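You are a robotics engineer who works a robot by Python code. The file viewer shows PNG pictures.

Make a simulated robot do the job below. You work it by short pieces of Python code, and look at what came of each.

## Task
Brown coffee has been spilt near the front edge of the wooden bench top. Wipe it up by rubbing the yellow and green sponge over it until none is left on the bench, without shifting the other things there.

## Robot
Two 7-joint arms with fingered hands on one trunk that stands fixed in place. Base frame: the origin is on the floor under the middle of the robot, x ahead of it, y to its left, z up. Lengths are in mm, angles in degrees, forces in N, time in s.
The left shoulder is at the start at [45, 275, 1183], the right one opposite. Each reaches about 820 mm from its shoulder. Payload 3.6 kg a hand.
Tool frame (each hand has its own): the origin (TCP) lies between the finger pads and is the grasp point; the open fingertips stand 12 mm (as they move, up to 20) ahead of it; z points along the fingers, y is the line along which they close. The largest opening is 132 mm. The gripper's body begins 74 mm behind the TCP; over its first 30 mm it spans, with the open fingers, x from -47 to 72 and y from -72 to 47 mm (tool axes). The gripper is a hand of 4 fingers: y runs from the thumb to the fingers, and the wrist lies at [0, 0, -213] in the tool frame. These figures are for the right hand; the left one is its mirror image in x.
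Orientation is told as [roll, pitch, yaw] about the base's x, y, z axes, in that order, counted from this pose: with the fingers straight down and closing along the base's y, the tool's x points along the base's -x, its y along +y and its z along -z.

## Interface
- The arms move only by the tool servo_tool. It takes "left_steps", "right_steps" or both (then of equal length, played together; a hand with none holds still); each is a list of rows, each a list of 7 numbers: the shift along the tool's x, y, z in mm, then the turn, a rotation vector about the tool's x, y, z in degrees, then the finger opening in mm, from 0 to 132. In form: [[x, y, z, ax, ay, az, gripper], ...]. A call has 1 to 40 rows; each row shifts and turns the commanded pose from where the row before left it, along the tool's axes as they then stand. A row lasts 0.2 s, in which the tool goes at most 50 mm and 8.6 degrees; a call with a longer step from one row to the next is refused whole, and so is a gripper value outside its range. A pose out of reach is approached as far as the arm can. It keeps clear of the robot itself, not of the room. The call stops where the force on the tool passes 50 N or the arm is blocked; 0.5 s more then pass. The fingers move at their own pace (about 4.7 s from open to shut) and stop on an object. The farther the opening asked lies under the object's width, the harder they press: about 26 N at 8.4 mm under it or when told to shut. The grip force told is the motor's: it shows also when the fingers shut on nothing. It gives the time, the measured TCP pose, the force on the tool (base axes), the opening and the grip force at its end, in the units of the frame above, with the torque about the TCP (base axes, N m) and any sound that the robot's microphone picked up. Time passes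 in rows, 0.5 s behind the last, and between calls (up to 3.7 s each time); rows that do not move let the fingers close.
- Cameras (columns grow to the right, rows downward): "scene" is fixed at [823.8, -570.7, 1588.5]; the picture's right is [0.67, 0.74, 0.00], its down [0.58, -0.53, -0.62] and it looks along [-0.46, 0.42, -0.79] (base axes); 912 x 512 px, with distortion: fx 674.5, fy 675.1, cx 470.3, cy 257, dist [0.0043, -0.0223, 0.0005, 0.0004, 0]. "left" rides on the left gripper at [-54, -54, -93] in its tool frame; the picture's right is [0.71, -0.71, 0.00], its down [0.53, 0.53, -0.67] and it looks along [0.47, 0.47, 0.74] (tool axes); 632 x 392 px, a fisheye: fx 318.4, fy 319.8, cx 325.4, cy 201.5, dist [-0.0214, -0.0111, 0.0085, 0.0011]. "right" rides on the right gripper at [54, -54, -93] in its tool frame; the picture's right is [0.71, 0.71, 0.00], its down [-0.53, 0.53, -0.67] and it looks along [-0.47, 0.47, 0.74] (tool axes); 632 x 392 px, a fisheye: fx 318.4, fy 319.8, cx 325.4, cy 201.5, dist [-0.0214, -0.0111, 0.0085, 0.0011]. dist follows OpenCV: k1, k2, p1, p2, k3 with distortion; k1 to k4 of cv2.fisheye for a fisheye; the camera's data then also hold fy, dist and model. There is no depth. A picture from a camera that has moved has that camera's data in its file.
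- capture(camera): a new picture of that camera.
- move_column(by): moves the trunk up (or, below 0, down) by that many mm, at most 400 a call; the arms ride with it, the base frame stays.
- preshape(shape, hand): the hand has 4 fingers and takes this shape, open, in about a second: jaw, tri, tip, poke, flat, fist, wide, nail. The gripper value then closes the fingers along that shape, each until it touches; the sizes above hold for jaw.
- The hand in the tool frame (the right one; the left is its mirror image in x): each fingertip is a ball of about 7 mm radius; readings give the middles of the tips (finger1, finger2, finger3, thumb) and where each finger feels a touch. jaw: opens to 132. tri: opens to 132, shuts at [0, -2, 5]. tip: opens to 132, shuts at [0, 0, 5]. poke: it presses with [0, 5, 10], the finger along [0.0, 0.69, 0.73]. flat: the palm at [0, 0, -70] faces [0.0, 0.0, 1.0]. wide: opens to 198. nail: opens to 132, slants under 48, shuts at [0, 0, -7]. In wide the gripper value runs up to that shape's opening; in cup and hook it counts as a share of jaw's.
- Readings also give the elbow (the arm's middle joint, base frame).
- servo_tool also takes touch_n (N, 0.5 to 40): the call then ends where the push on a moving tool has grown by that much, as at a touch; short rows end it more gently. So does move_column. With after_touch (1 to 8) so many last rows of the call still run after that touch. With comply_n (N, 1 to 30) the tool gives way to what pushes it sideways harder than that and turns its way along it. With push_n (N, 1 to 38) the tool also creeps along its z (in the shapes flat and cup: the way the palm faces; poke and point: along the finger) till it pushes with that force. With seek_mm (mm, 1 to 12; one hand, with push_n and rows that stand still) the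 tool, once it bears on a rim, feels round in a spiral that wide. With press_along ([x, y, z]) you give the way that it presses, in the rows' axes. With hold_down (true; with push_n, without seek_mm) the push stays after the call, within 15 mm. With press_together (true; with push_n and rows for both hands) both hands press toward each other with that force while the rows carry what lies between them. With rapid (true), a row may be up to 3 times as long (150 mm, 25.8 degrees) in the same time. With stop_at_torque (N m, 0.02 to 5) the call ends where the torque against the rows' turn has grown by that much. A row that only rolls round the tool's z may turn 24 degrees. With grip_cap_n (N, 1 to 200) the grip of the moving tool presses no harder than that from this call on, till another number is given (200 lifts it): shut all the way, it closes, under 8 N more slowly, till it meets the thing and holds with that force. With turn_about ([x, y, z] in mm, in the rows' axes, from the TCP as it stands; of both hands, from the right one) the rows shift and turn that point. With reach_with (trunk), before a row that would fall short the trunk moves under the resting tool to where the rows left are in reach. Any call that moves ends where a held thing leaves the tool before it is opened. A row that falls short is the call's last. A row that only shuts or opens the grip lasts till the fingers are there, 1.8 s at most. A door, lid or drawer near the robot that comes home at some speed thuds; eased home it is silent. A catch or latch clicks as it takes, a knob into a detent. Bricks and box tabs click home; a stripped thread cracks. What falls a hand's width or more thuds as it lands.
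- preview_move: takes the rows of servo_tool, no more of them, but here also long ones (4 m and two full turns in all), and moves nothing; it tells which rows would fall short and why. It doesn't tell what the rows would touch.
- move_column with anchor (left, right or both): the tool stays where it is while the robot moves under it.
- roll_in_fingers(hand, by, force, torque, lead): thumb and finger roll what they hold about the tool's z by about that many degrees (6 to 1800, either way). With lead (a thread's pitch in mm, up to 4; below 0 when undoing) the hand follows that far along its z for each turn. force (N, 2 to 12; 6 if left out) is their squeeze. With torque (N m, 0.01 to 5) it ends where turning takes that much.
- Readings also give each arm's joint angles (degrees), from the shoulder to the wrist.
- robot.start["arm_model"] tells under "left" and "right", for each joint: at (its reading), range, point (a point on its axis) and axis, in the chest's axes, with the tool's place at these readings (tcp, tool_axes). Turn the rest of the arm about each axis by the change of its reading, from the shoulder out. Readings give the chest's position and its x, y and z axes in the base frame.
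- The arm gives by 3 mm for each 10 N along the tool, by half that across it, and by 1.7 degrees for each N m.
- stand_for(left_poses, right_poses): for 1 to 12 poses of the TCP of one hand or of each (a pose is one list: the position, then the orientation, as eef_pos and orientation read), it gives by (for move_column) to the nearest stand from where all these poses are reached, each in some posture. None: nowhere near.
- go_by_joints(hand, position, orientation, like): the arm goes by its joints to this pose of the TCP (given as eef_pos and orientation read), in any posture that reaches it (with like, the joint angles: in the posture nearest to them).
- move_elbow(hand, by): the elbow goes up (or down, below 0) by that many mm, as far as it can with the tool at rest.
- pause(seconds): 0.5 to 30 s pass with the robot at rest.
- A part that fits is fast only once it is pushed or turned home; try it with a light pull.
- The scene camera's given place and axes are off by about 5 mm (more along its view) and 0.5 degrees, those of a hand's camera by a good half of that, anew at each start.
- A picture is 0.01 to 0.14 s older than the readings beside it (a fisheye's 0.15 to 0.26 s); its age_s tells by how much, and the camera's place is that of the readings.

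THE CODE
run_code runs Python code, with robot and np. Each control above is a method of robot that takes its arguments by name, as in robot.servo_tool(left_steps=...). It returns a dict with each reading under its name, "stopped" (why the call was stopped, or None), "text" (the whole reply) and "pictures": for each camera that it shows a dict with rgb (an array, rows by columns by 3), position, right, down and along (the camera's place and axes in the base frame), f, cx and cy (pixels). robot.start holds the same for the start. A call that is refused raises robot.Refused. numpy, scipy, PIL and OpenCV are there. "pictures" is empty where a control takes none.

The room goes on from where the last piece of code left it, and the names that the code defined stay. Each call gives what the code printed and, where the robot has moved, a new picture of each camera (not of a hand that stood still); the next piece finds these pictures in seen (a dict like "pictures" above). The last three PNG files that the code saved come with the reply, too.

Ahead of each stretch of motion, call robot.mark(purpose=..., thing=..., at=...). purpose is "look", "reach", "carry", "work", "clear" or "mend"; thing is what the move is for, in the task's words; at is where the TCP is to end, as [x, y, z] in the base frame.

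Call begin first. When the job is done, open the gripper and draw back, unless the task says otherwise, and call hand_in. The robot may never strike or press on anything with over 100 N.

Request:
begin()

```text
The code runs in /workdir/runs/start0.
time_s: 0.0
left_eef_pos: [349.6, -59.5, 1098.2]
left_orientation: [0.0, 0.1, 0.0]
left_wrist_force: [-0.3, -0.1, -0.3]
left_ft_torque: [0.03, 0.0, -0.01]
left_gripper_width: 132.1
left_grasp_force: 0.0
left_shape: jaw
left_fingertips: [[-72.8, -0.4, 4.1], [0.0, 72.6, 5.0], [72.8, -0.5, 4.9], [0.0, -73.6, 5.2]]
left_joint angles: [104.3, 16.9, -61.9, 88.4, -77.9, 100.5, 5.3]
left_elbow: [344.3, 220.5, 1255.0]
right_eef_pos: [312.1, -352.9, 1137.7]
right_orientation: [0.0, 0.0, 0.0]
right_wrist_force: [0.2, 0.0, -0.6]
right_ft_torque: [0.0, 0.02, 0.01]
right_gripper_width: 132.1
right_grasp_force: 0.2
right_shape: jaw
right_fingertips: [[72.2, -0.1, 5.1], [-0.5, 72.5, 5.6], [-72.9, 0.0, 5.0], [0.3, -73.5, 5.0]]
right_joint angles: [61.7, 86.2, -20.9, 124.2, 117.0, -114.8, -29.2]
right_elbow: [165.6, -566.5, 1217.6]
trunk travel left (down, up): [-436.0, 240.0]
chest position: [6.4, 0.4, 1158.4]
chest axes: [[0.9997, 0.0002, -0.0259], [-0.0002, 1.0, 0.0001], [0.0259, -0.0001, 0.9997]]
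at 0 s; pictures: scene, right, left
```

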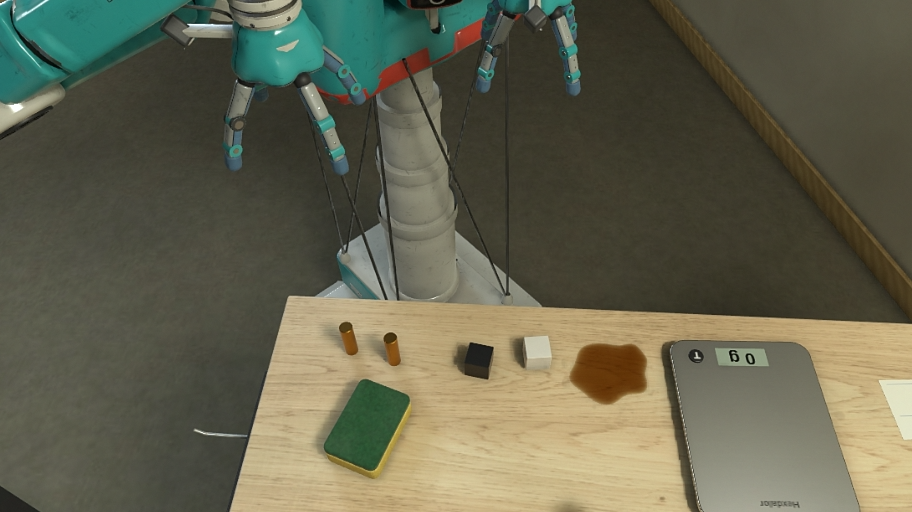

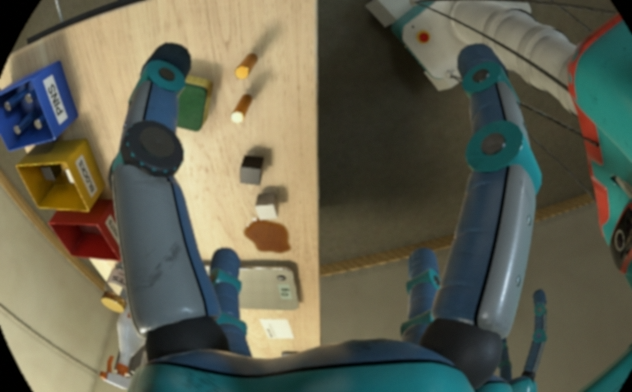

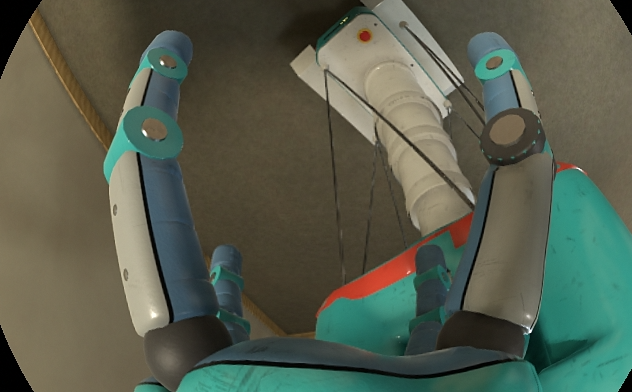

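```python
import cv2, numpy as np
from PIL import Image
S=robot.start
print(S.keys())
for k,p in S['pictures'].items():
    print(k,{a:(b if a!='rgb' else b.shape) for a,b in p.items()})
print(S['arm_model'])
P0=S['pictures']
def save(rgb,name,box=None,s=3):
    im=Image.fromarray(np.asarray(rgb).astype(np.uint8))
    if box: im=im.crop(box)
    im=im.resize((int(im.width*s),int(im.height*s)),Image.LANCZOS); im.save(name)
save(P0['scene']['rgb'],'a.png',(280,280,720,512),3.5)
save(P0['right']['rgb'],'b.png',(150,20,350,340),4)
```

```text
dict_keys(['stopped', 'text', 'time_s', 'left_eef_pos', 'left_orientation', 'left_wrist_force', 'left_ft_torque', 'left_gripper_width', 'left_grasp_force', 'left_shape', 'left_fingertips', 'left_joint angles', 'left_elbow', 'right_eef_pos', 'right_orientation', 'right_wrist_force', 'right_ft_torque', 'right_gripper_width', 'right_grasp_force', 'right_shape', 'right_fingertips', 'right_joint angles', 'right_elbow', 'trunk travel left (down, up)', 'chest position', 'chest axes', 'pictures', 'arm_model'])
scene {'position': array([ 823.8, -570.7, 1588.5]), 'right': array([0.6711, 0.7413, 0.    ]), 'down': array([ 0.5822, -0.5271, -0.619 ]), 'along': array([-0.4589,  0.4154, -0.7854]), 'f': 674.5, 'cx': 470.3, 'cy': 257.0, 'fy': 675.1, 'dist': array([ 0.0043, -0.0223,  0.0005,  0.0004,  0.    ]), 'model': 'radial', 'age_s': 0.041, 'rgb': (512, 912, 3)}
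right {'position': array([ 258.3, -406.2, 1230.4]), 'right': array([-0.7081,  0.7061,  0.0013]), 'down': array([0.5266, 0.5269, 0.6671]), 'along': array([ 0.4705,  0.473 , -0.745 ]), 'f': 318.4, 'cx': 325.4, 'cy': 201.5, 'fy': 319.8, 'dist': array([-0.0214, -0.0111,  0.0085,  0.0011]), 'model': 'fisheye', 'age_s': 0.228, 'rgb': (392, 632, 3)}
left {'position': array([ 401.8, -114.1, 1189.7]), 'right': array([-7.071e-01, -7.071e-01, -7.000e-04]), 'down': array([-0.5262,  0.5256,  0.6685]), 'along': array([-0.4723,  0.4731, -0.7437]), 'f': 318.4, 'cx': 325.4, 'cy': 201.5, 'fy': 319.8, 'dist': array([-0.0214, -0.0111,  0.0085,  0.0011]), 'model': 'fisheye', 'age_s': 0.227, 'rgb': (392, 632, 3)}
{'left': {'at': [104.35, 16.9, -61.9, 88.45, -77.95, 100.53, 5.27], 'range': [[-66.0, 170.0], [-23.0, 147.0], [-147.0, 147.0], [2.0, 144.0], [-164.0, 164.0], [-115.0, 115.0], [-172.0, 172.0]], 'point': [[19.0, 214.6, 1.5], [38.5, 275.3, 25.4], [129.2, 268.0, 47.5], [337.2, 222.4, 104.2], [356.7, 130.7, 127.5], [338.2, -61.0, 162.9], [339.6, -61.1, 107.9]], 'axis': [[0.0002, -0.9554, -0.2955], [-0.2486, -0.2862, 0.9254], [-0.9686, 0.0781, -0.236], [0.2171, -0.1973, -0.956], [0.0949, 0.979, -0.1804], [0.9954, -0.0916, 0.0265], [-0.0266, 0.0002, 0.9996]], 'slides': [False, False, False, False, False, False, False], 'tcp': [343.8, -61.1, -49.9], 'tool_axes': [[-0.9996, -0.0002, -0.0266], [-0.0002, 1.0, -0.0002], [0.0266, -0.0002, -0.9996]]}, 'right': {'at': [61.68, 86.24, -20.89, 124.2, 117.04, -114.76, -29.21], 'range': [[-66.0, 170.0], [-23.0, 147.0], [-147.0, 147.0], [2.0, 144.0], [-164.0, 164.0], [-115.0, 115.0], [-172.0, 172.0]], 'point': [[19.0, -214.5, 1.5], [36.7, -279.4, 11.6], [66.2, -367.6, 22.3], [156.3, -564.1, 64.7], [215.8, -508.6, 116.9], [300.4, -353.3, 201.1], [301.8, -353.3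, 146.1]], 'axis': [[-0.0002, -0.9553, 0.2956], [-0.4738, -0.2602, -0.8413], [0.3146, -0.9423, 0.1143], [-0.5996, -0.1039, 0.7935], [0.4318, 0.7928, 0.4301], [0.8727, -0.4877, 0.0227], [0.026, 0.0, -0.9997]], 'slides': [False, False, False, False, False, False, False], 'tcp': [305.9, -353.3, -11.7], 'tool_axes': [[-0.9997, -0.0004, -0.026], [-0.0004, 1.0, 0.0], [0.026, 0.0, -0.9997]]}}
at 0 s; pictures: a.png, b.png
```

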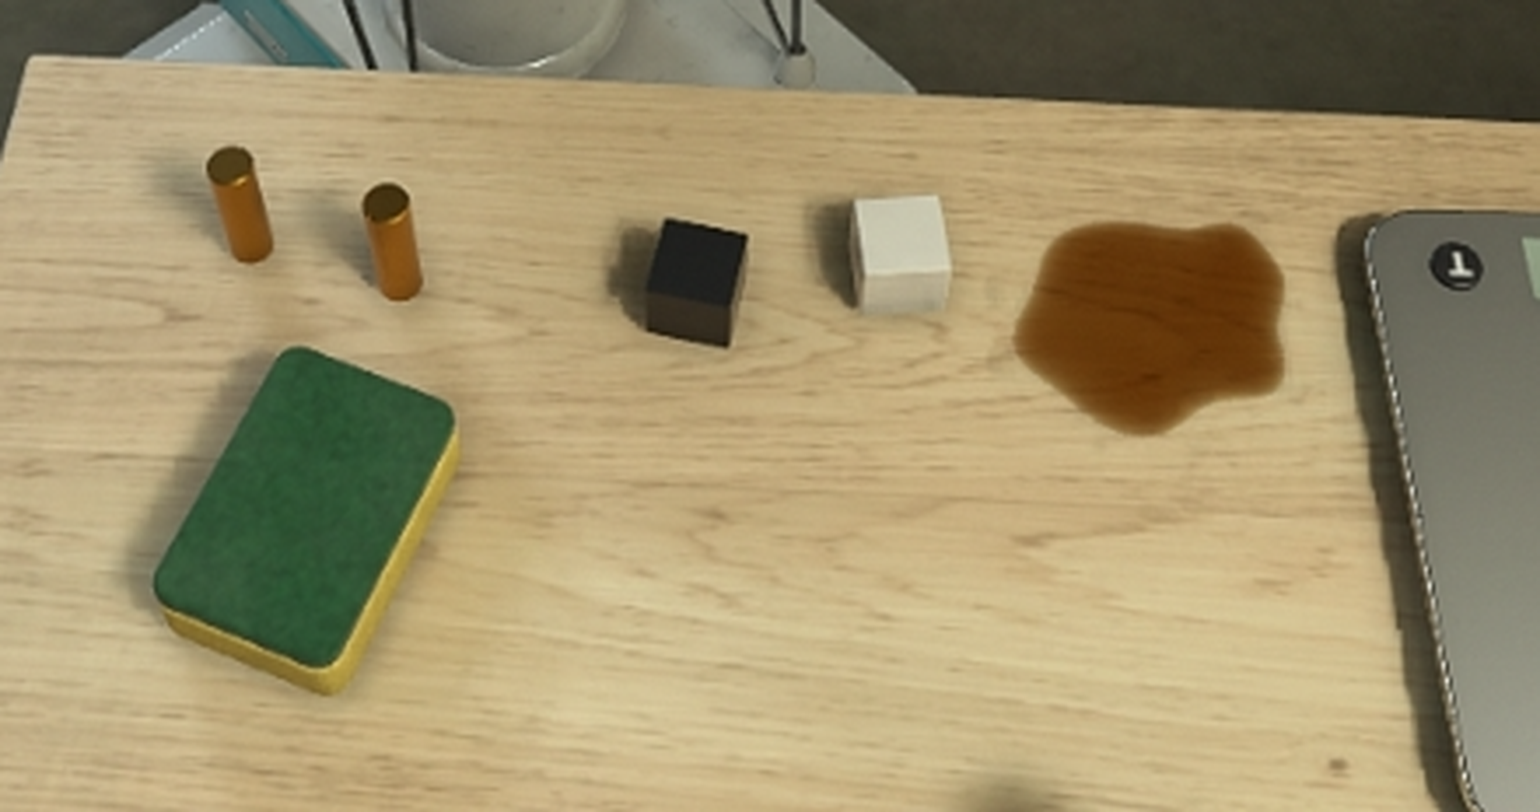

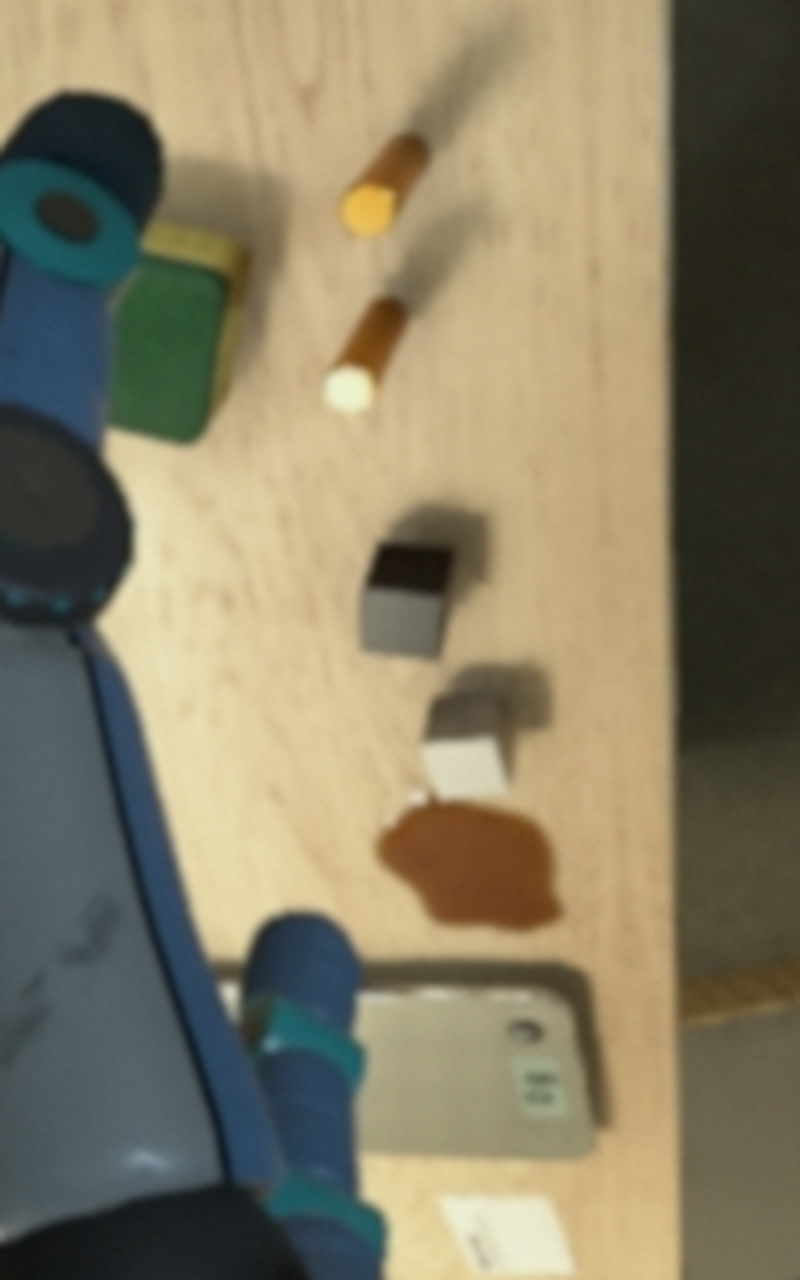

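```python
def Kof(p): return np.array([[p['f'],0,p['cx']],[0,p['fy'],p['cy']],[0,0,1.]])
def Rof(p): return np.stack([p['right'],p['down'],p['along']],1)
def ray(p,uv):
    pt=np.array(uv,float).reshape(1,1,2)
    if p['model']=='fisheye': n=cv2.fisheye.undistortPoints(pt,Kof(p),np.array(p['dist']).reshape(4,1))
    else: n=cv2.undistortPoints(pt,Kof(p),np.array(p['dist']))
    d=Rof(p)@np.array([n[0,0,0],n[0,0,1],1]); return np.array(p['position'],float),d/np.linalg.norm(d)
def proj(p,X):
    X=np.atleast_2d(np.array(X,float)); c=(X-p['position'])@Rof(p)
    if p['model']=='fisheye': uv,_=cv2.fisheye.projectPoints(c.reshape(-1,1,3),np.zeros(3),np.zeros(3),Kof(p),np.array(p['dist']).reshape(4,1))
    else: uv,_=cv2.projectPoints(c.reshape(-1,1,3),np.zeros(3),np.zeros(3),Kof(p),np.array(p['dist']))
    return uv.reshape(-1,2)
def onz(p,uv,z):
    o,d=ray(p,uv); return o+d*(z-o[2])/d[2]
def tri(*obs):
    A=np.zeros((3,3));b=np.zeros(3);rs=[]
    for p,uv in obs:
        o,d=ray(p,uv);M=np.eye(3)-np.outer(d,d);A+=M;b+=M@o;rs.append((o,M))
    X=np.linalg.solve(A,b); return X.round(1),[round(np.linalg.norm(M@(X-o)),1) for o,M in rs]
np.set_printoptions(suppress=True,precision=2)
sc=P0['scene'];rc=P0['right']
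a=lambda x,y:(280+(x+.5)/3.5-.5,280+(y+.5)/3.5-.5)
b=lambda x,y:(150+(x+.5)/4-.5,20+(y+.5)/4-.5)
for n,pa,pb in [('peg1 top',(230,164),(367,211)),('peg2 top',(387,202),(349,390)),('black top',(698,262),(403,624)),('white top',(902,235),(467,768)),('spill tip',(1145,435),(377,850)),('spill c',(1245,226),(562,917)),('T',(1456,265),(524,1031)),('sponge c',(452,408),(197,440)),('sponge c2',(293,349),(225,273)),('black b',(729,346),(380,545))]:
    print(n,tri((sc,a(*pa)),(rc,b(*pb))))
for z in (820,830,840,850,860):
    print(z,[onz(sc,a(*q),z) for q in [(30,56),(1530,122)]],[onz(rc,b(*q),z) for q in [(670,10),(675,600),(682,1200)]])
```

```text
peg1 top (array([ 399.4, -391.9,  900.4]), [np.float64(2.6), np.float64(2.6)])
peg2 top (array([ 447.6, -361.4,  900.1]), [np.float64(2.7), np.float64(2.7)])
black top (array([ 525. , -288.3,  874.1]), [np.float64(2.4), np.float64(2.4)])
white top (array([ 564.8, -227.8,  873.6]), [np.float64(2.1), np.float64(2.1)])
spill tip (array([ 664.6, -208.8,  842.1]), [np.float64(3.3), np.float64(3.3)])
spill c (array([ 635.7, -119.8,  844.7]), [np.float64(3.0), np.float64(3.0)])
T (array([700.2, -89.2, 864.6]), [np.float64(2.6), np.float64(2.6)])
sponge c (array([ 511.4, -387.2,  876.4]), [np.float64(3.0), np.float64(3.0)])
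sponge c2 (array([ 456.8, -412.9,  873.3]), [np.float64(3.5), np.float64(3.5)])
black b (array([ 538.2, -294.1,  827.6]), [np.float64(11.2), np.float64(11.2)])
820 [array([ 255.69, -397.38,  820.  ]), array([673.13,  17.36, 820.  ])] [array([ 313.53, -364.77,  820.  ]), array([ 477.46, -201.62,  820.  ]), array([838.98, 155.87, 820.  ])]
830 [array([ 263.08, -399.64,  830.  ]), array([675.09,   9.7 , 830.  ])] [array([ 312.18, -365.78,  830.  ]), array([ 472.12, -206.61,  830.  ]), array([824.83, 142.18, 830.  ])]
840 [array([ 270.47, -401.89,  840.  ]), array([677.05,   2.05, 840.  ])] [array([ 310.83, -366.79,  840.  ]), array([ 466.78, -211.59,  840.  ]), array([810.68, 128.48, 840.  ])]
850 [array([ 277.87, -404.15,  850.  ]), array([679.01,  -5.6 , 850.  ])] [array([ 309.49, -367.8 ,  850.  ]), array([ 461.44, -216.58,  850.  ]), array([796.53, 114.79, 850.  ])]
860 [array([ 285.26, -406.4 ,  860.  ]), array([680.97, -13.25, 860.  ])] [array([ 308.14, -368.81,  860.  ]), array([ 456.1 , -221.56,  860.  ]), array([782.38, 101.09, 860.  ])]
at 0 s; pictures: none, as the robot has not moved
```

```python
ZB=846
U=np.array([1,1,0])/2**.5; V=np.array([1,-1,0])/2**.5
def uv(X): X=np.array(X); return np.array([X@U,X@V])
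def xyz(u,v,z): return u*U+v*V+np.array([0,0,z])
def ortho(p,z,u0,u1,v0,v1,s=3,name='o.png',grid=20):
    us=np.arange(u0,u1,1/s);vs=np.arange(v0,v1,1/s)
    uu,vv=np.meshgrid(us,vs)
    X=uu[...,None]*U+vv[...,None]*V+np.array([0,0,z])
    q=proj(p,X.reshape(-1,3)).reshape(uu.shape+(2,)).astype(np.float32)
    im=cv2.remap(np.ascontiguousarray(p['rgb']).astype(np.uint8),q[...,0],q[...,1],cv2.INTER_CUBIC)
    raw=im.copy()
    if grid:
        ov=im.copy()
        for u in range(int(np.ceil(u0/grid))*grid,int(u1),grid):
            x=int((u-u0)*s);cv2.line(ov,(x,0),(x,im.shape[0]),(0,0,255),1);cv2.putText(im,str(u),(x+2,12),0,.4,(255,0,0));cv2.putText(ov,str(u),(x+2,12),0,.4,(255,0,0))
        for v in range(int(np.ceil(v0/grid))*grid,int(v1),grid):
            y=int((v-v0)*s);cv2.line(ov,(0,y),(im.shape[1],y),(0,0,255),1);cv2.putText(im,str(v),(2,y-2),0,.4,(255,0,0));cv2.putText(ov,str(v),(2,y-2),0,.4,(255,0,0))
        im=cv2.addWeighted(im,.75,ov,.25,0)
    if name: Image.fromarray(im).save(name)
    return raw
ortho(sc,ZB,-120,480,450,760,2.5,'o.png')
ortho(rc,ZB,-120,480,450,860,2.5,'o2.png')
print('sponge top edges')
for q in [(277,356),(157,570),(165,603),(305,665),(340,655),(455,430),(440,400),(310,348)]:
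    print(uv(onz(sc,a(*q),875)))
print('bottom',uv(onz(sc,a(*(330,695)),ZB)),uv(onz(sc,a(*(322,667)),875)))
for n,qs,z in [('white',[(853,199),(938,196),(950,268),(863,274)],873),('black',[(666,218),(748,234),(732,304),(647,288)],873),('peg',[(230,164),(387,202)],900),('scale',[(1366,245),(1410,500),(1462,800)],863)]:
    print(n,[uv(onz(sc,a(*q),z)) for q in qs])
```

```text
sponge top edges
[ 29.28 616.7 ]
[  2.78 693.26]
[  7.26 703.86]
[ 53.95 721.35]
[ 64.3  717.68]
[ 91.86 640.65]
[ 85.75 630.12]
[ 39.92 613.18]
bottom [ 58.22 719.86] [ 59.28 721.71]
white [array([222.62, 544.4 ]), array([252.61, 541.67]), array([256.13, 570.52]), array([226.09, 574.38])]
black [array([157.07, 555.44]), array([186.  , 560.47]), array([181.32, 588.31]), array([151.94, 583.57])]
peg [array([  7.27, 557.68]), array([ 63.  , 570.12])]
scale [array([404.02, 548.08]), array([405.62, 644.05]), array([407.37, 740.87])]
at 0 s; pictures: o.png, o2.png
```

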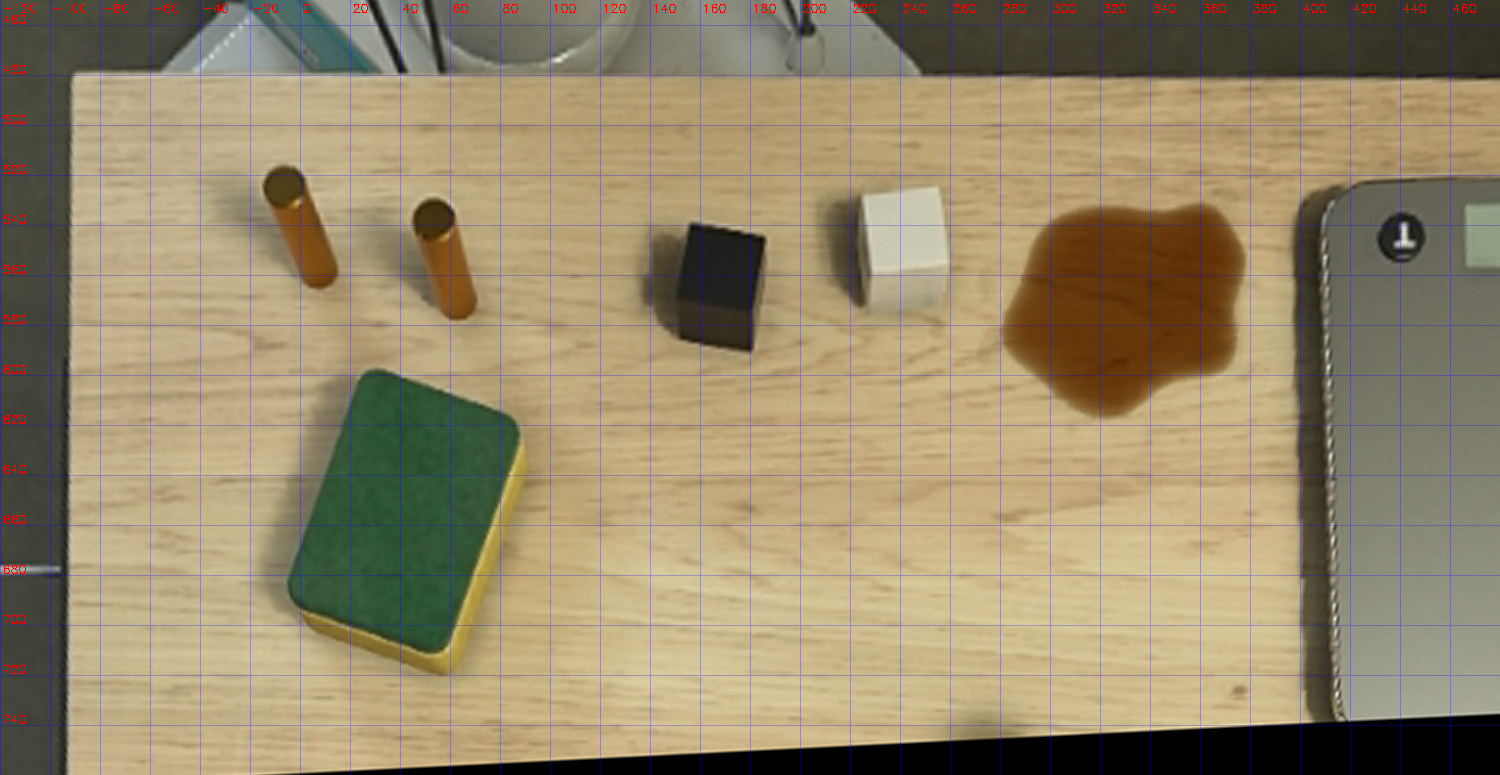

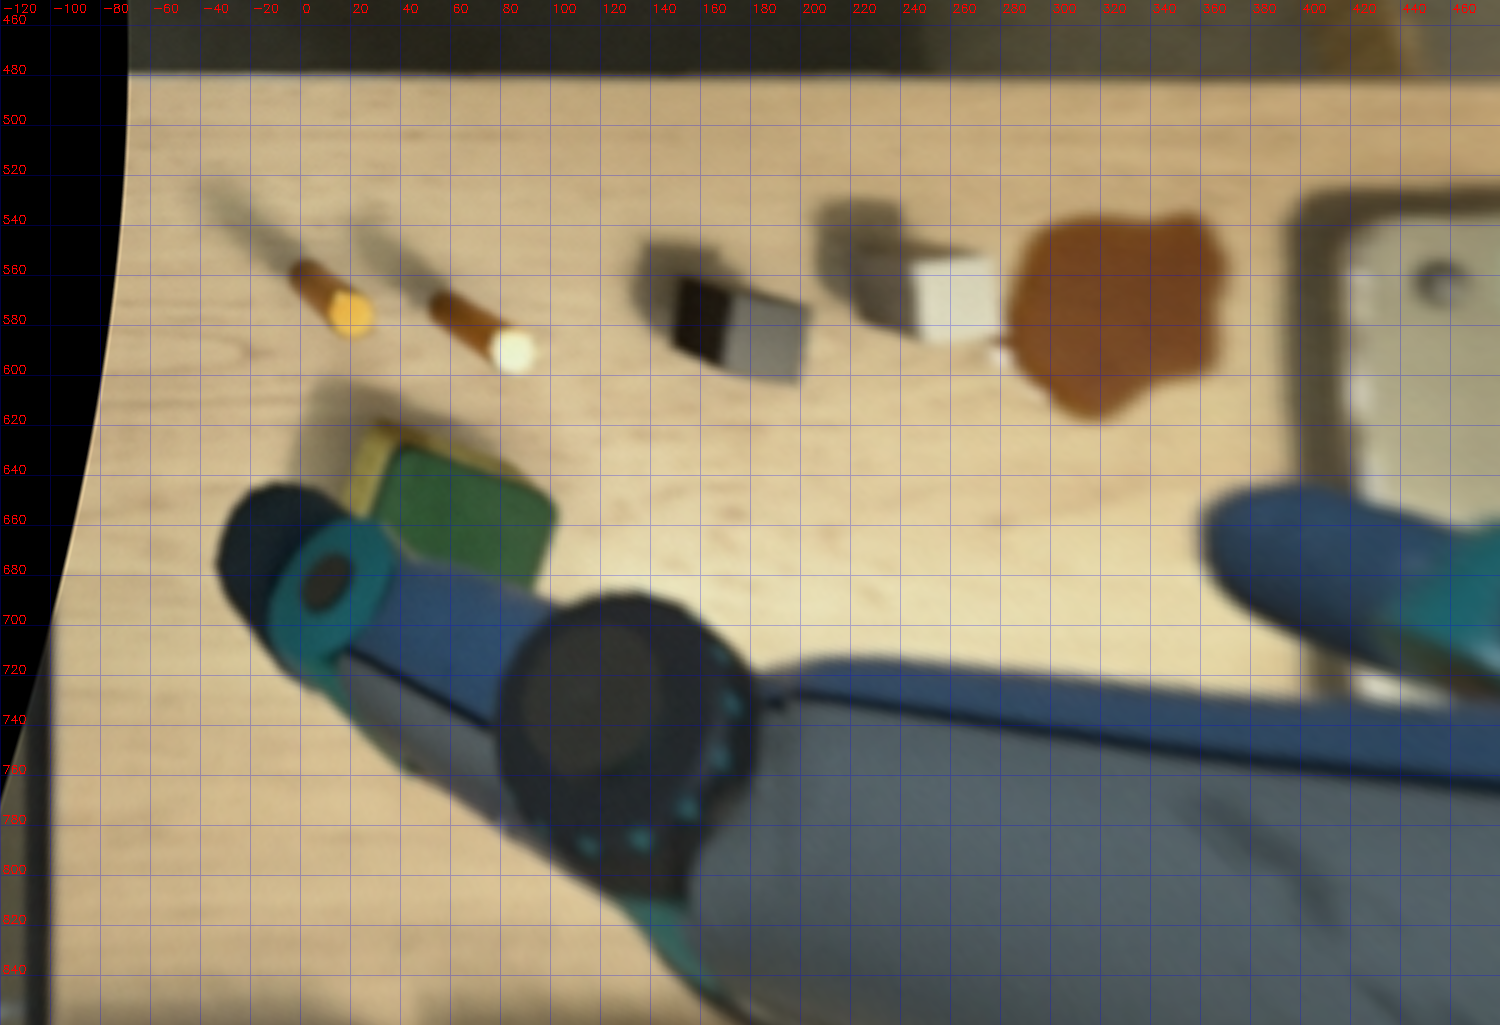

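```python
from scipy.spatial.transform import Rotation as Rot
R0=np.diag([-1.,1,-1])
def Rm(o): return Rot.from_euler('xyz',o,degrees=True).as_matrix()@R0
raw=ortho(sc,875,-40,140,580,750,4,None,0).astype(int)
m=((raw[...,1]-raw[...,0])>12).astype(np.uint8)
c=max(cv2.findContours(m,0,1)[0],key=cv2.contourArea); r=cv2.minAreaRect(c)
print(np.array(r[0])/4+[-40,580],np.array(r[1])/4,r[2])
for yaw in (25.7,-64.3):
    ps=[list(xyz(45,669,865))+[0,0,yaw],list(xyz(45,669,960))+[0,0,yaw]]+[list(xyz(u,v,z))+[0,0,yaw] for u,v,z in [(312,520,865),(347,520,865),(347,660,865),(312,660,865),(330,640,940)]]
    print(yaw,robot.stand_for(right_poses=[[float(x) for x in p] for p in ps]))
    print(yaw,robot.stand_for(right_poses=[[float(x) for x in p] for p in ps[:2]])['text'])
def rel(p0,R_0,p1,R_1,g):
    return [float(x) for x in list(R_0.T@(np.array(p1)-p0))+list(Rot.from_matrix(R_0.T@R_1).as_rotvec(degrees=True))+[g]]
for yaw in (25.7,-64.3):
    p=np.array(S['right_eef_pos']);R=Rm(S['right_orientation']);rows=[]
    for q in [(45,669,960),(45,669,865),(45,669,930),(330,660,930),(312,660,865),(312,520,865),(347,520,865),(347,660,865)]:
        p1=xyz(*q);R1=Rm([0,0,yaw]);rows.append(rel(p,R,p1,R1,116));p,R=p1,R1
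    print(robot.preview_move(right_steps=rows)['text'])
```

```text
[ 46.44 666.88] [65.99 95.81] 19.61209487915039
25.7 {'stopped': None, 'text': 'by: None', 'by': None, 'pictures': {}}
25.7 by: -100.0
-64.3 {'stopped': None, 'text': 'by: None', 'by': None, 'pictures': {}}
-64.3 by: -100.0
right hand would fall short: row 4, 5, 6, 8 (row 4: the arm is stretched; short by 72.0 mm and 0.0 degrees; no clear posture reaches the last pose from here; with reach_with the robot looks for a place from which the rows are in reach)
right fingertips at the last pose, as now bent (base frame): [[647.0, -253.0, 861.0], [680.0, -157.0, 861.0], [776.0, -190.0, 861.0], [743.0, -287.0, 861.0]]
right hand would fall short: row 4, 5, 6, 8 (row 4: the arm is stretched; short by 74.0 mm and 0.0 degrees; no clear posture reaches the last pose from here; with reach_with the robot looks for a place from which the rows are in reach)
right fingertips at the last pose, as now bent (base frame): [[680.0, -157.0, 861.0], [776.0, -190.0, 861.0], [743.0, -286.0, 861.0], [646.0, -253.0, 861.0]]
at 0 s; pictures: scene
```

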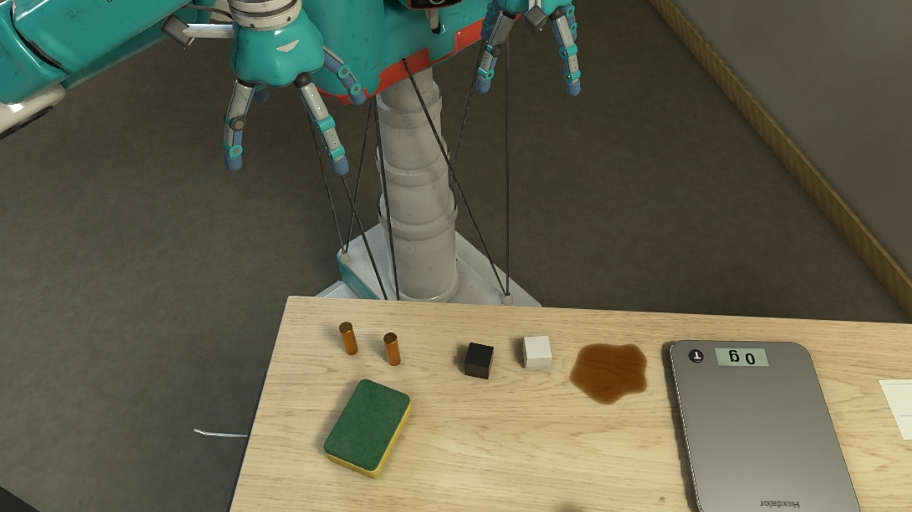

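```python
import time
def ori(R): return [float(x) for x in Rot.from_matrix(R@R0.T).as_euler('xyz',degrees=True)]
def Rt(yaw,tilt,az):
    # fingers lean toward azimuth az
    ax=np.array([np.sin(np.radians(az)),-np.cos(np.radians(az)),0])
    return Rot.from_rotvec(ax*tilt,degrees=True).as_matrix()@Rm([0,0,yaw])
print(Rt(0,15,0)[:,2])
sh=np.array([45,-275,0.]);d=np.array([np.cos(np.radians(10)),np.sin(np.radians(10)),0])
t=time.time()
for tilt in (0,10,15,20):
    out=[]
    for r_ in (560,580,600,620,640,660):
        p=sh+d*r_+[0,0,866]
        out.append((r_,robot.stand_for(right_poses=[[float(x) for x in p]+ori(Rt(25.4,tilt,10))])['by']))
    print(tilt,out,time.time()-t)
```

```text
[ 0.26  0.   -0.97]
0 [(560, -100.0), (580, -200.0), (600, None), (620, None), (640, None), (660, None)] 0.7660748958587646
10 [(560, -100.0), (580, -200.0), (600, -200.0), (620, -200.0), (640, None), (660, None)] 1.5398967266082764
15 [(560, -200.0), (580, -200.0), (600, -200.0), (620, -200.0), (640, -200.0), (660, None)] 2.323474168777466
20 [(560, -100.0), (580, -200.0), (600, -200.0), (620, -200.0), (640, -200.0), (660, -200.0)] 3.1055052280426025
at 0 s; pictures: scene
```

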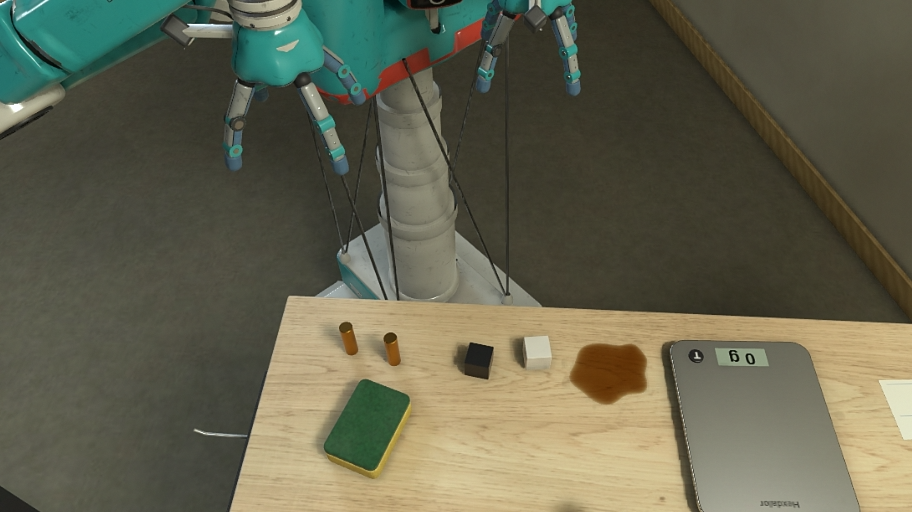

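```python
from scipy.optimize import minimize
AM=S['arm_model']['right']
def fk(q):
    R=np.eye(3);t=np.zeros(3);pts=[]
    for i in range(7):
        p=np.array(AM['point'][i]);ax=np.array(AM['axis'][i]);ax/=np.linalg.norm(ax)
        pts.append(R@p+t)
        Ri=Rot.from_rotvec(ax*(q[i]-AM['at'][i]),degrees=True).as_matrix()
        t=t+R@(p-Ri@p);R=R@Ri
    return R@np.array(AM['tcp'])+t,R@np.array(AM['tool_axes']).T,pts
C=np.array(S['chest axes']).T;cp=np.array(S['chest position'])
for by in (0,-50,-100,-150,-200):
    def W(q): return C@fk(list(q)+[0,0,0])[2][5]+cp+[0,0,by]
    n=np.array([-d[1],d[0],0])
    res=minimize(lambda q:-(W(q)-sh)@d,[80,20,-20,20],bounds=AM['range'][:4],constraints=[{'type':'eq','fun':lambda q:[W(q)[2]-1084,(W(q)-sh)@n]}],method='SLSQP')
    print(by,round(-res.fun,1),res.x)
for z in (570,720,876,1000,1150):
    print(z,[(r_,robot.stand_for(right_poses=[[float(x) for x in sh+d*r_+[0,0,z]]+ori(Rt(-45,12,10))])['by']) for r_ in (600,620,625,630,635,640,660)])
```

```text
0 596.3 [ 81.02   7.29 -22.03  10.86]
-50 602.1 [ 90.25  12.06 -89.38  11.15]
-100 603.8 [ 94.71  13.46 -89.42  11.15]
-150 601.4 [ 99.14  14.91 -89.42  11.15]
-200 594.9 [ 98.88  12.86 -20.13  10.86]
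570 [(600, -400.0), (620, -400.0), (625, -400.0), (630, -400.0), (635, -400.0), (640, -400.0), (660, -400.0)]
720 [(600, -300.0), (620, -300.0), (625, -300.0), (630, -300.0), (635, -400.0), (640, -400.0), (660, -400.0)]
876 [(600, -100.0), (620, -100.0), (625, -200.0), (630, None), (635, None), (640, None), (660, None)]
1000 [(600, 0.0), (620, None), (625, None), (630, None), (635, None), (640, None), (660, None)]
1150 [(600, 200.0), (620, None), (625, None), (630, None), (635, None), (640, None), (660, None)]
at 0 s; pictures: scene
```

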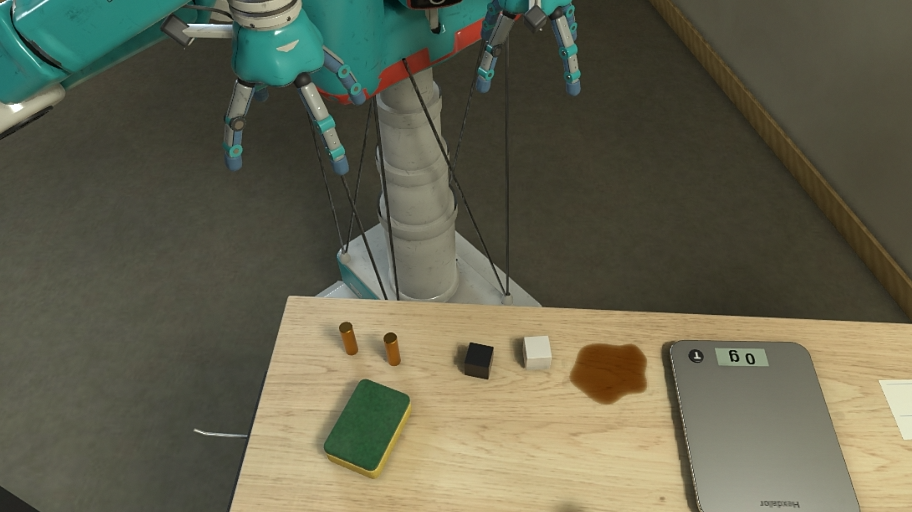

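```python
def maxr(z,tilt,yaw=-45):
    lo,hi=540,860;best=None
    while hi-lo>3:
        m=(lo+hi)/2
        by=robot.stand_for(right_poses=[[float(x) for x in sh+d*m+[0,0,z]]+ori(Rt(yaw,tilt,10))])['by']
        if by is None: hi=m
        else: lo=m;best=by
    return lo,best
for z in (520,620,720,780,830,876,950,1050): print(z,maxr(z,12))
for tl in (0,8,10,14,16,20,25): print('tilt',tl,maxr(876,tl))
```

```text
520 (692.5, -400.0)
620 (690.0, -400.0)
720 (667.5, -400.0)
780 (650.0, -300.0)
830 (635.0, -200.0)
876 (627.5, -200.0)
950 (615.0, -100.0)
1050 (610.0, 100.0)
tilt 0 (582.5, -200.0)
tilt 8 (612.5, -200.0)
tilt 10 (620.0, -200.0)
tilt 14 (635.0, -200.0)
tilt 16 (642.5, -200.0)
tilt 20 (657.5, -200.0)
tilt 25 (675.0, -200.0)
at 0 s; pictures: scene
```

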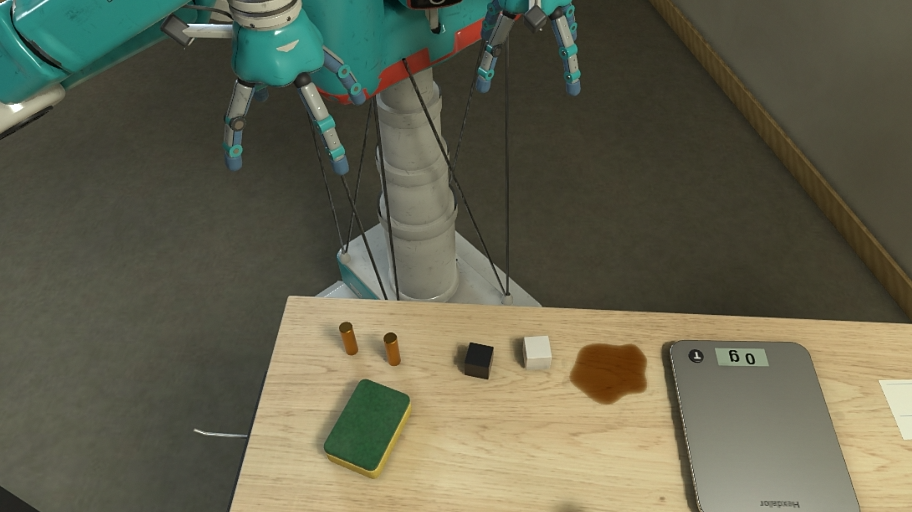

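```python
from scipy.spatial.transform import Slerp
last=S
def cur(): return np.array(last['right_eef_pos'],float),Rm(last['right_orientation'])
def show(r):
    print('stopped',r['stopped'],'t',r['time_s'])
    for k in ('eef_pos','orientation','wrist_force','ft_torque','gripper_width','grasp_force','fingertips','joint angles','elbow'): print(' ',k,r['right_'+k])
    p,R=np.array(r['right_eef_pos']),Rm(r['right_orientation'])
    print('  uv',uv(p),'tips',[np.r_[uv(p+R@np.array(t)),(p+R@np.array(t))[2]].round(1).tolist() for t in r['right_fingertips']])
    for k in r:
        if k not in S and k!='pictures': print(' ',k,r[k])
def line(p0,Ra,p1,Rb,n,g0,g1):
    sl=Slerp([0,1],Rot.from_matrix([Ra,Rb]));out=[]
    w=np.minimum(np.minimum(np.arange(1,n+1),np.arange(n,0,-1)),2.5);ss=np.cumsum(w)/w.sum()
    for s in np.clip(ss,0,1): out.append((p0+(p1-p0)*s,sl(s).as_matrix(),g0+(g1-g0)*s))
    return out
def torows(poses,start=None):
    p,R=start if start else cur();rows=[]
    for p1,R1,g in poses: rows.append(rel(p,R,p1,R1,g));p,R=np.array(p1),R1
    return rows
TILT=12
Rw=Rt(-45,TILT,11)
Rz=lambda a_:Rot.from_euler('z',a_,degrees=True).as_matrix()
Rg=Rz(-19.6)@Rw
p,R=cur()
rows=torows(line(p,R,xyz(43,664,1140),Rg,11,118,118))
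pv=robot.preview_move(right_steps=rows);print(pv['text'])
if 'short' not in pv['text'] or 'no row' in pv['text']:
    robot.mark(purpose='reach',thing='yellow and green sponge',at=[float(x) for x in xyz(43,664,1140)])
    last=robot.servo_tool(right_steps=rows);show(last)
```

```text
every row is in reach
right fingertips at the last pose, as now bent (base frame): [[470.0, -375.0, 1128.0], [564.0, -409.0, 1148.0], [530.0, -505.0, 1144.0], [436.0, -471.0, 1123.0]]
stopped None t 3.5
  eef_pos [500.3, -439.6, 1141.0]
  orientation [9.8, -6.6, -64.9]
  wrist_force [0.1, 0.2, 0.5]
  ft_torque [-0.01, 0.03, 0.02]
  gripper_width 115.9
  grasp_force 0.1
  fingertips [[65.9, 0.3, 5.2], [-0.6, 66.5, 5.0], [-65.8, -0.3, 5.8], [0.1, -65.2, 4.7]]
  joint angles [75.8, 78.4, -43.6, 87.7, 89.9, -105.1, 1.0]
  elbow [213.9, -535.1, 1228.6]
  uv [ 42.92 664.61] tips [[66.1, 604.0, 1128.4], [105.4, 687.1, 1147.4], [21.1, 726.9, 1142.8], [-17.3, 644.6, 1125.4]]
  right joints allow a turn about the tool's z of [170.0, -170.0]
at 3 s; pictures: scene, right
```

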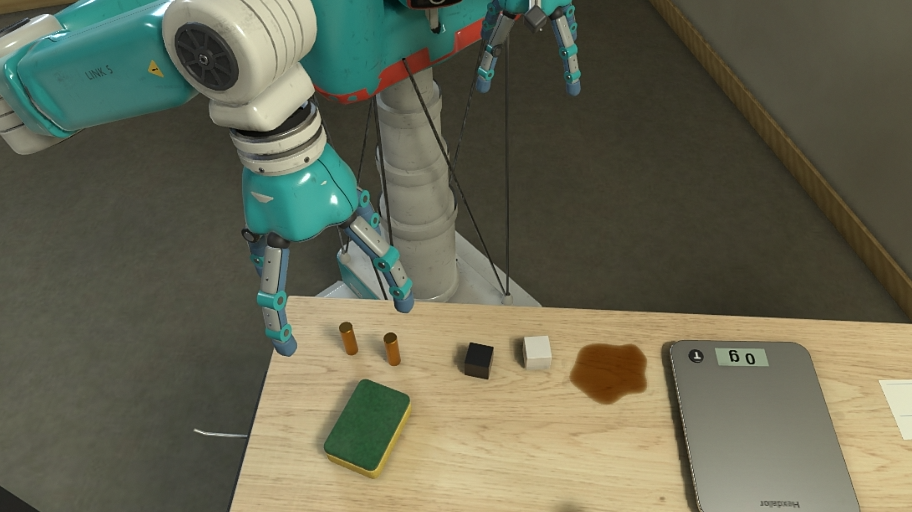

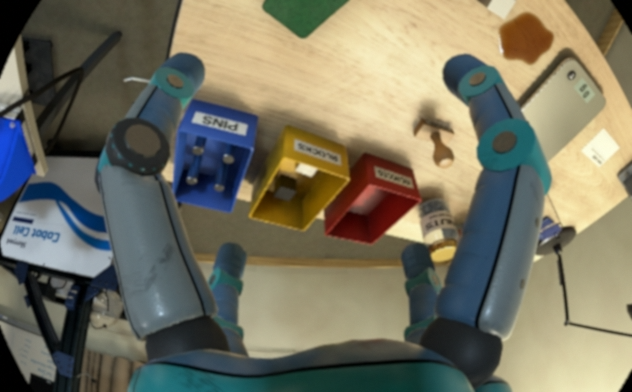

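```python
P1=dict(seen)
robot.mark(purpose='reach',thing='yellow and green sponge',at=[500.,-440.,956.])
last=robot.move_column(by=-185);show(last)
print(last['chest position'],last['chest axes'],last['left_eef_pos'])
```

```text
stopped None t 6.3
  eef_pos [500.1, -439.7, 956.9]
  orientation [9.9, -6.5, -65.2]
  wrist_force [0.0, -1.0, 0.5]
  ft_torque [-0.01, 0.01, 0.02]
  gripper_width 115.9
  grasp_force 0.0
  fingertips [[65.9, 0.3, 5.2], [-0.6, 66.5, 5.0], [-65.8, -0.3, 5.8], [0.1, -65.2, 4.7]]
  joint angles [70.3, 77.5, -24.4, 93.2, 85.6, -114.0, 3.9]
  elbow [237.0, -540.3, 1005.7]
  uv [ 42.71 664.54] tips [[66.2, 604.0, 944.4], [105.0, 687.3, 963.4], [20.6, 726.7, 958.6], [-17.4, 644.2, 941.2]]
[30.2, -0.0, 972.7] [[0.9904, 0.0001, -0.1382], [-0.0001, 1.0, 0.0001], [0.1382, -0.0001, 0.9904]] [350.4, -61.8, 913.5]
at 6 s; pictures: scene, right, left
```

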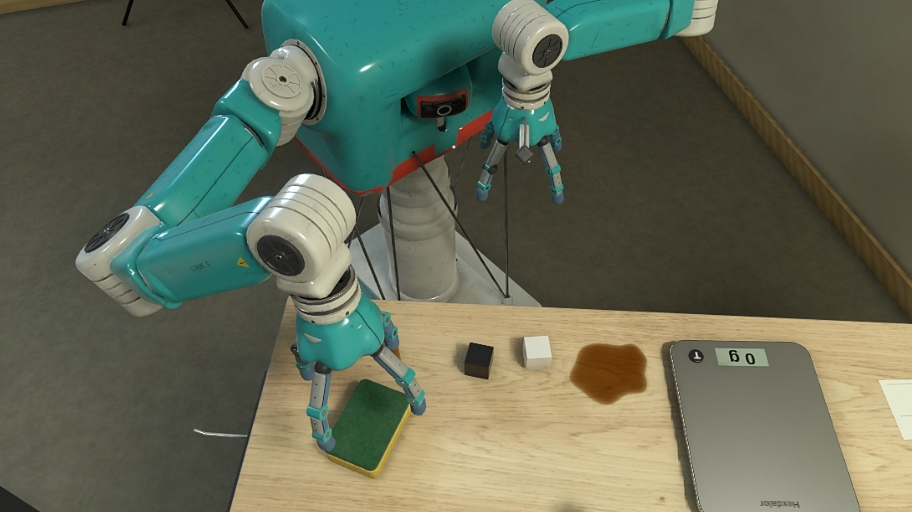

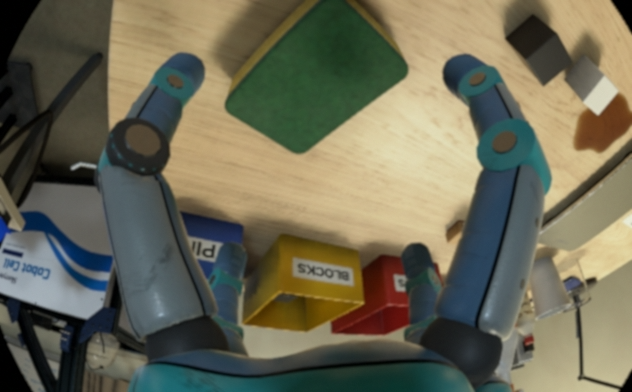

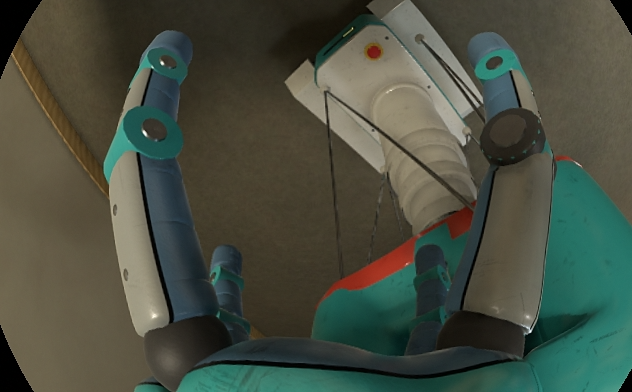

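```python
P2=dict(seen)
def rect(p,z):
    raw=ortho(p,z,-40,140,580,750,4,None,0).astype(int)
    m=(((raw[...,1]-raw[...,0])>8)&((raw[...,1]-raw[...,2])>12)).astype(np.uint8)
    c=max(cv2.findContours(m,0,1)[0],key=cv2.contourArea); r=cv2.minAreaRect(c)
    return np.array(r[0])/4+[-40,580],np.array(r[1])/4,round(r[2],1)
for z in (870,875,880,885): print(z,rect(P2['right'],z),rect(sc,z))
ims=[]
for p in (sc,P0['right'],P1['right'],P2['right']):
    ortho(p,878,-20,120,590,740,3,'t.png');ims.append(np.array(Image.open('t.png')))
Image.fromarray(np.hstack(ims)).save('o.png')
ims=[]
for p in (sc,P0['right'],P1['right'],P2['right']):
    ortho(p,848,200,440,470,640,3,'t.png');ims.append(np.array(Image.open('t.png')))
Image.fromarray(np.vstack([np.hstack(ims[:2]),np.hstack(ims[2:])])).save('o2.png')
p,R=cur();im=np.array(Image.fromarray(P2['scene']['rgb']).crop((270,300,450,490)).resize((900,950),Image.LANCZOS))
for t in last['right_fingertips']:
    q=(proj(P2['scene'],p+R@np.array(t))[0]-[270,300]+.5)*5;cv2.circle(im,tuple(int(x) for x in q),33,(255,0,0),1)
Image.fromarray(im).save('t.png')
```

```text
870 (array([ 41.68, 674.22]), array([68.41, 99.98]), 19.4) (array([ 45.47, 664.66]), array([67.12, 97.05]), 19.7)
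875 (array([ 40.35, 671.25]), array([66.25, 96.88]), 19.5) (array([ 46.36, 666.88]), array([66.69, 96.39]), 19.6)
880 (array([ 39. , 668.4]), array([64.09, 93.77]), 19.4) (array([ 47.31, 669.11]), array([66.14, 95.78]), 19.6)
885 (array([ 37.65, 665.43]), array([62.02, 90.59]), 19.3) (array([ 48.26, 671.35]), array([65.7 , 94.98]), 19.6)
at 6 s; pictures: o.png, o2.png, t.png
```

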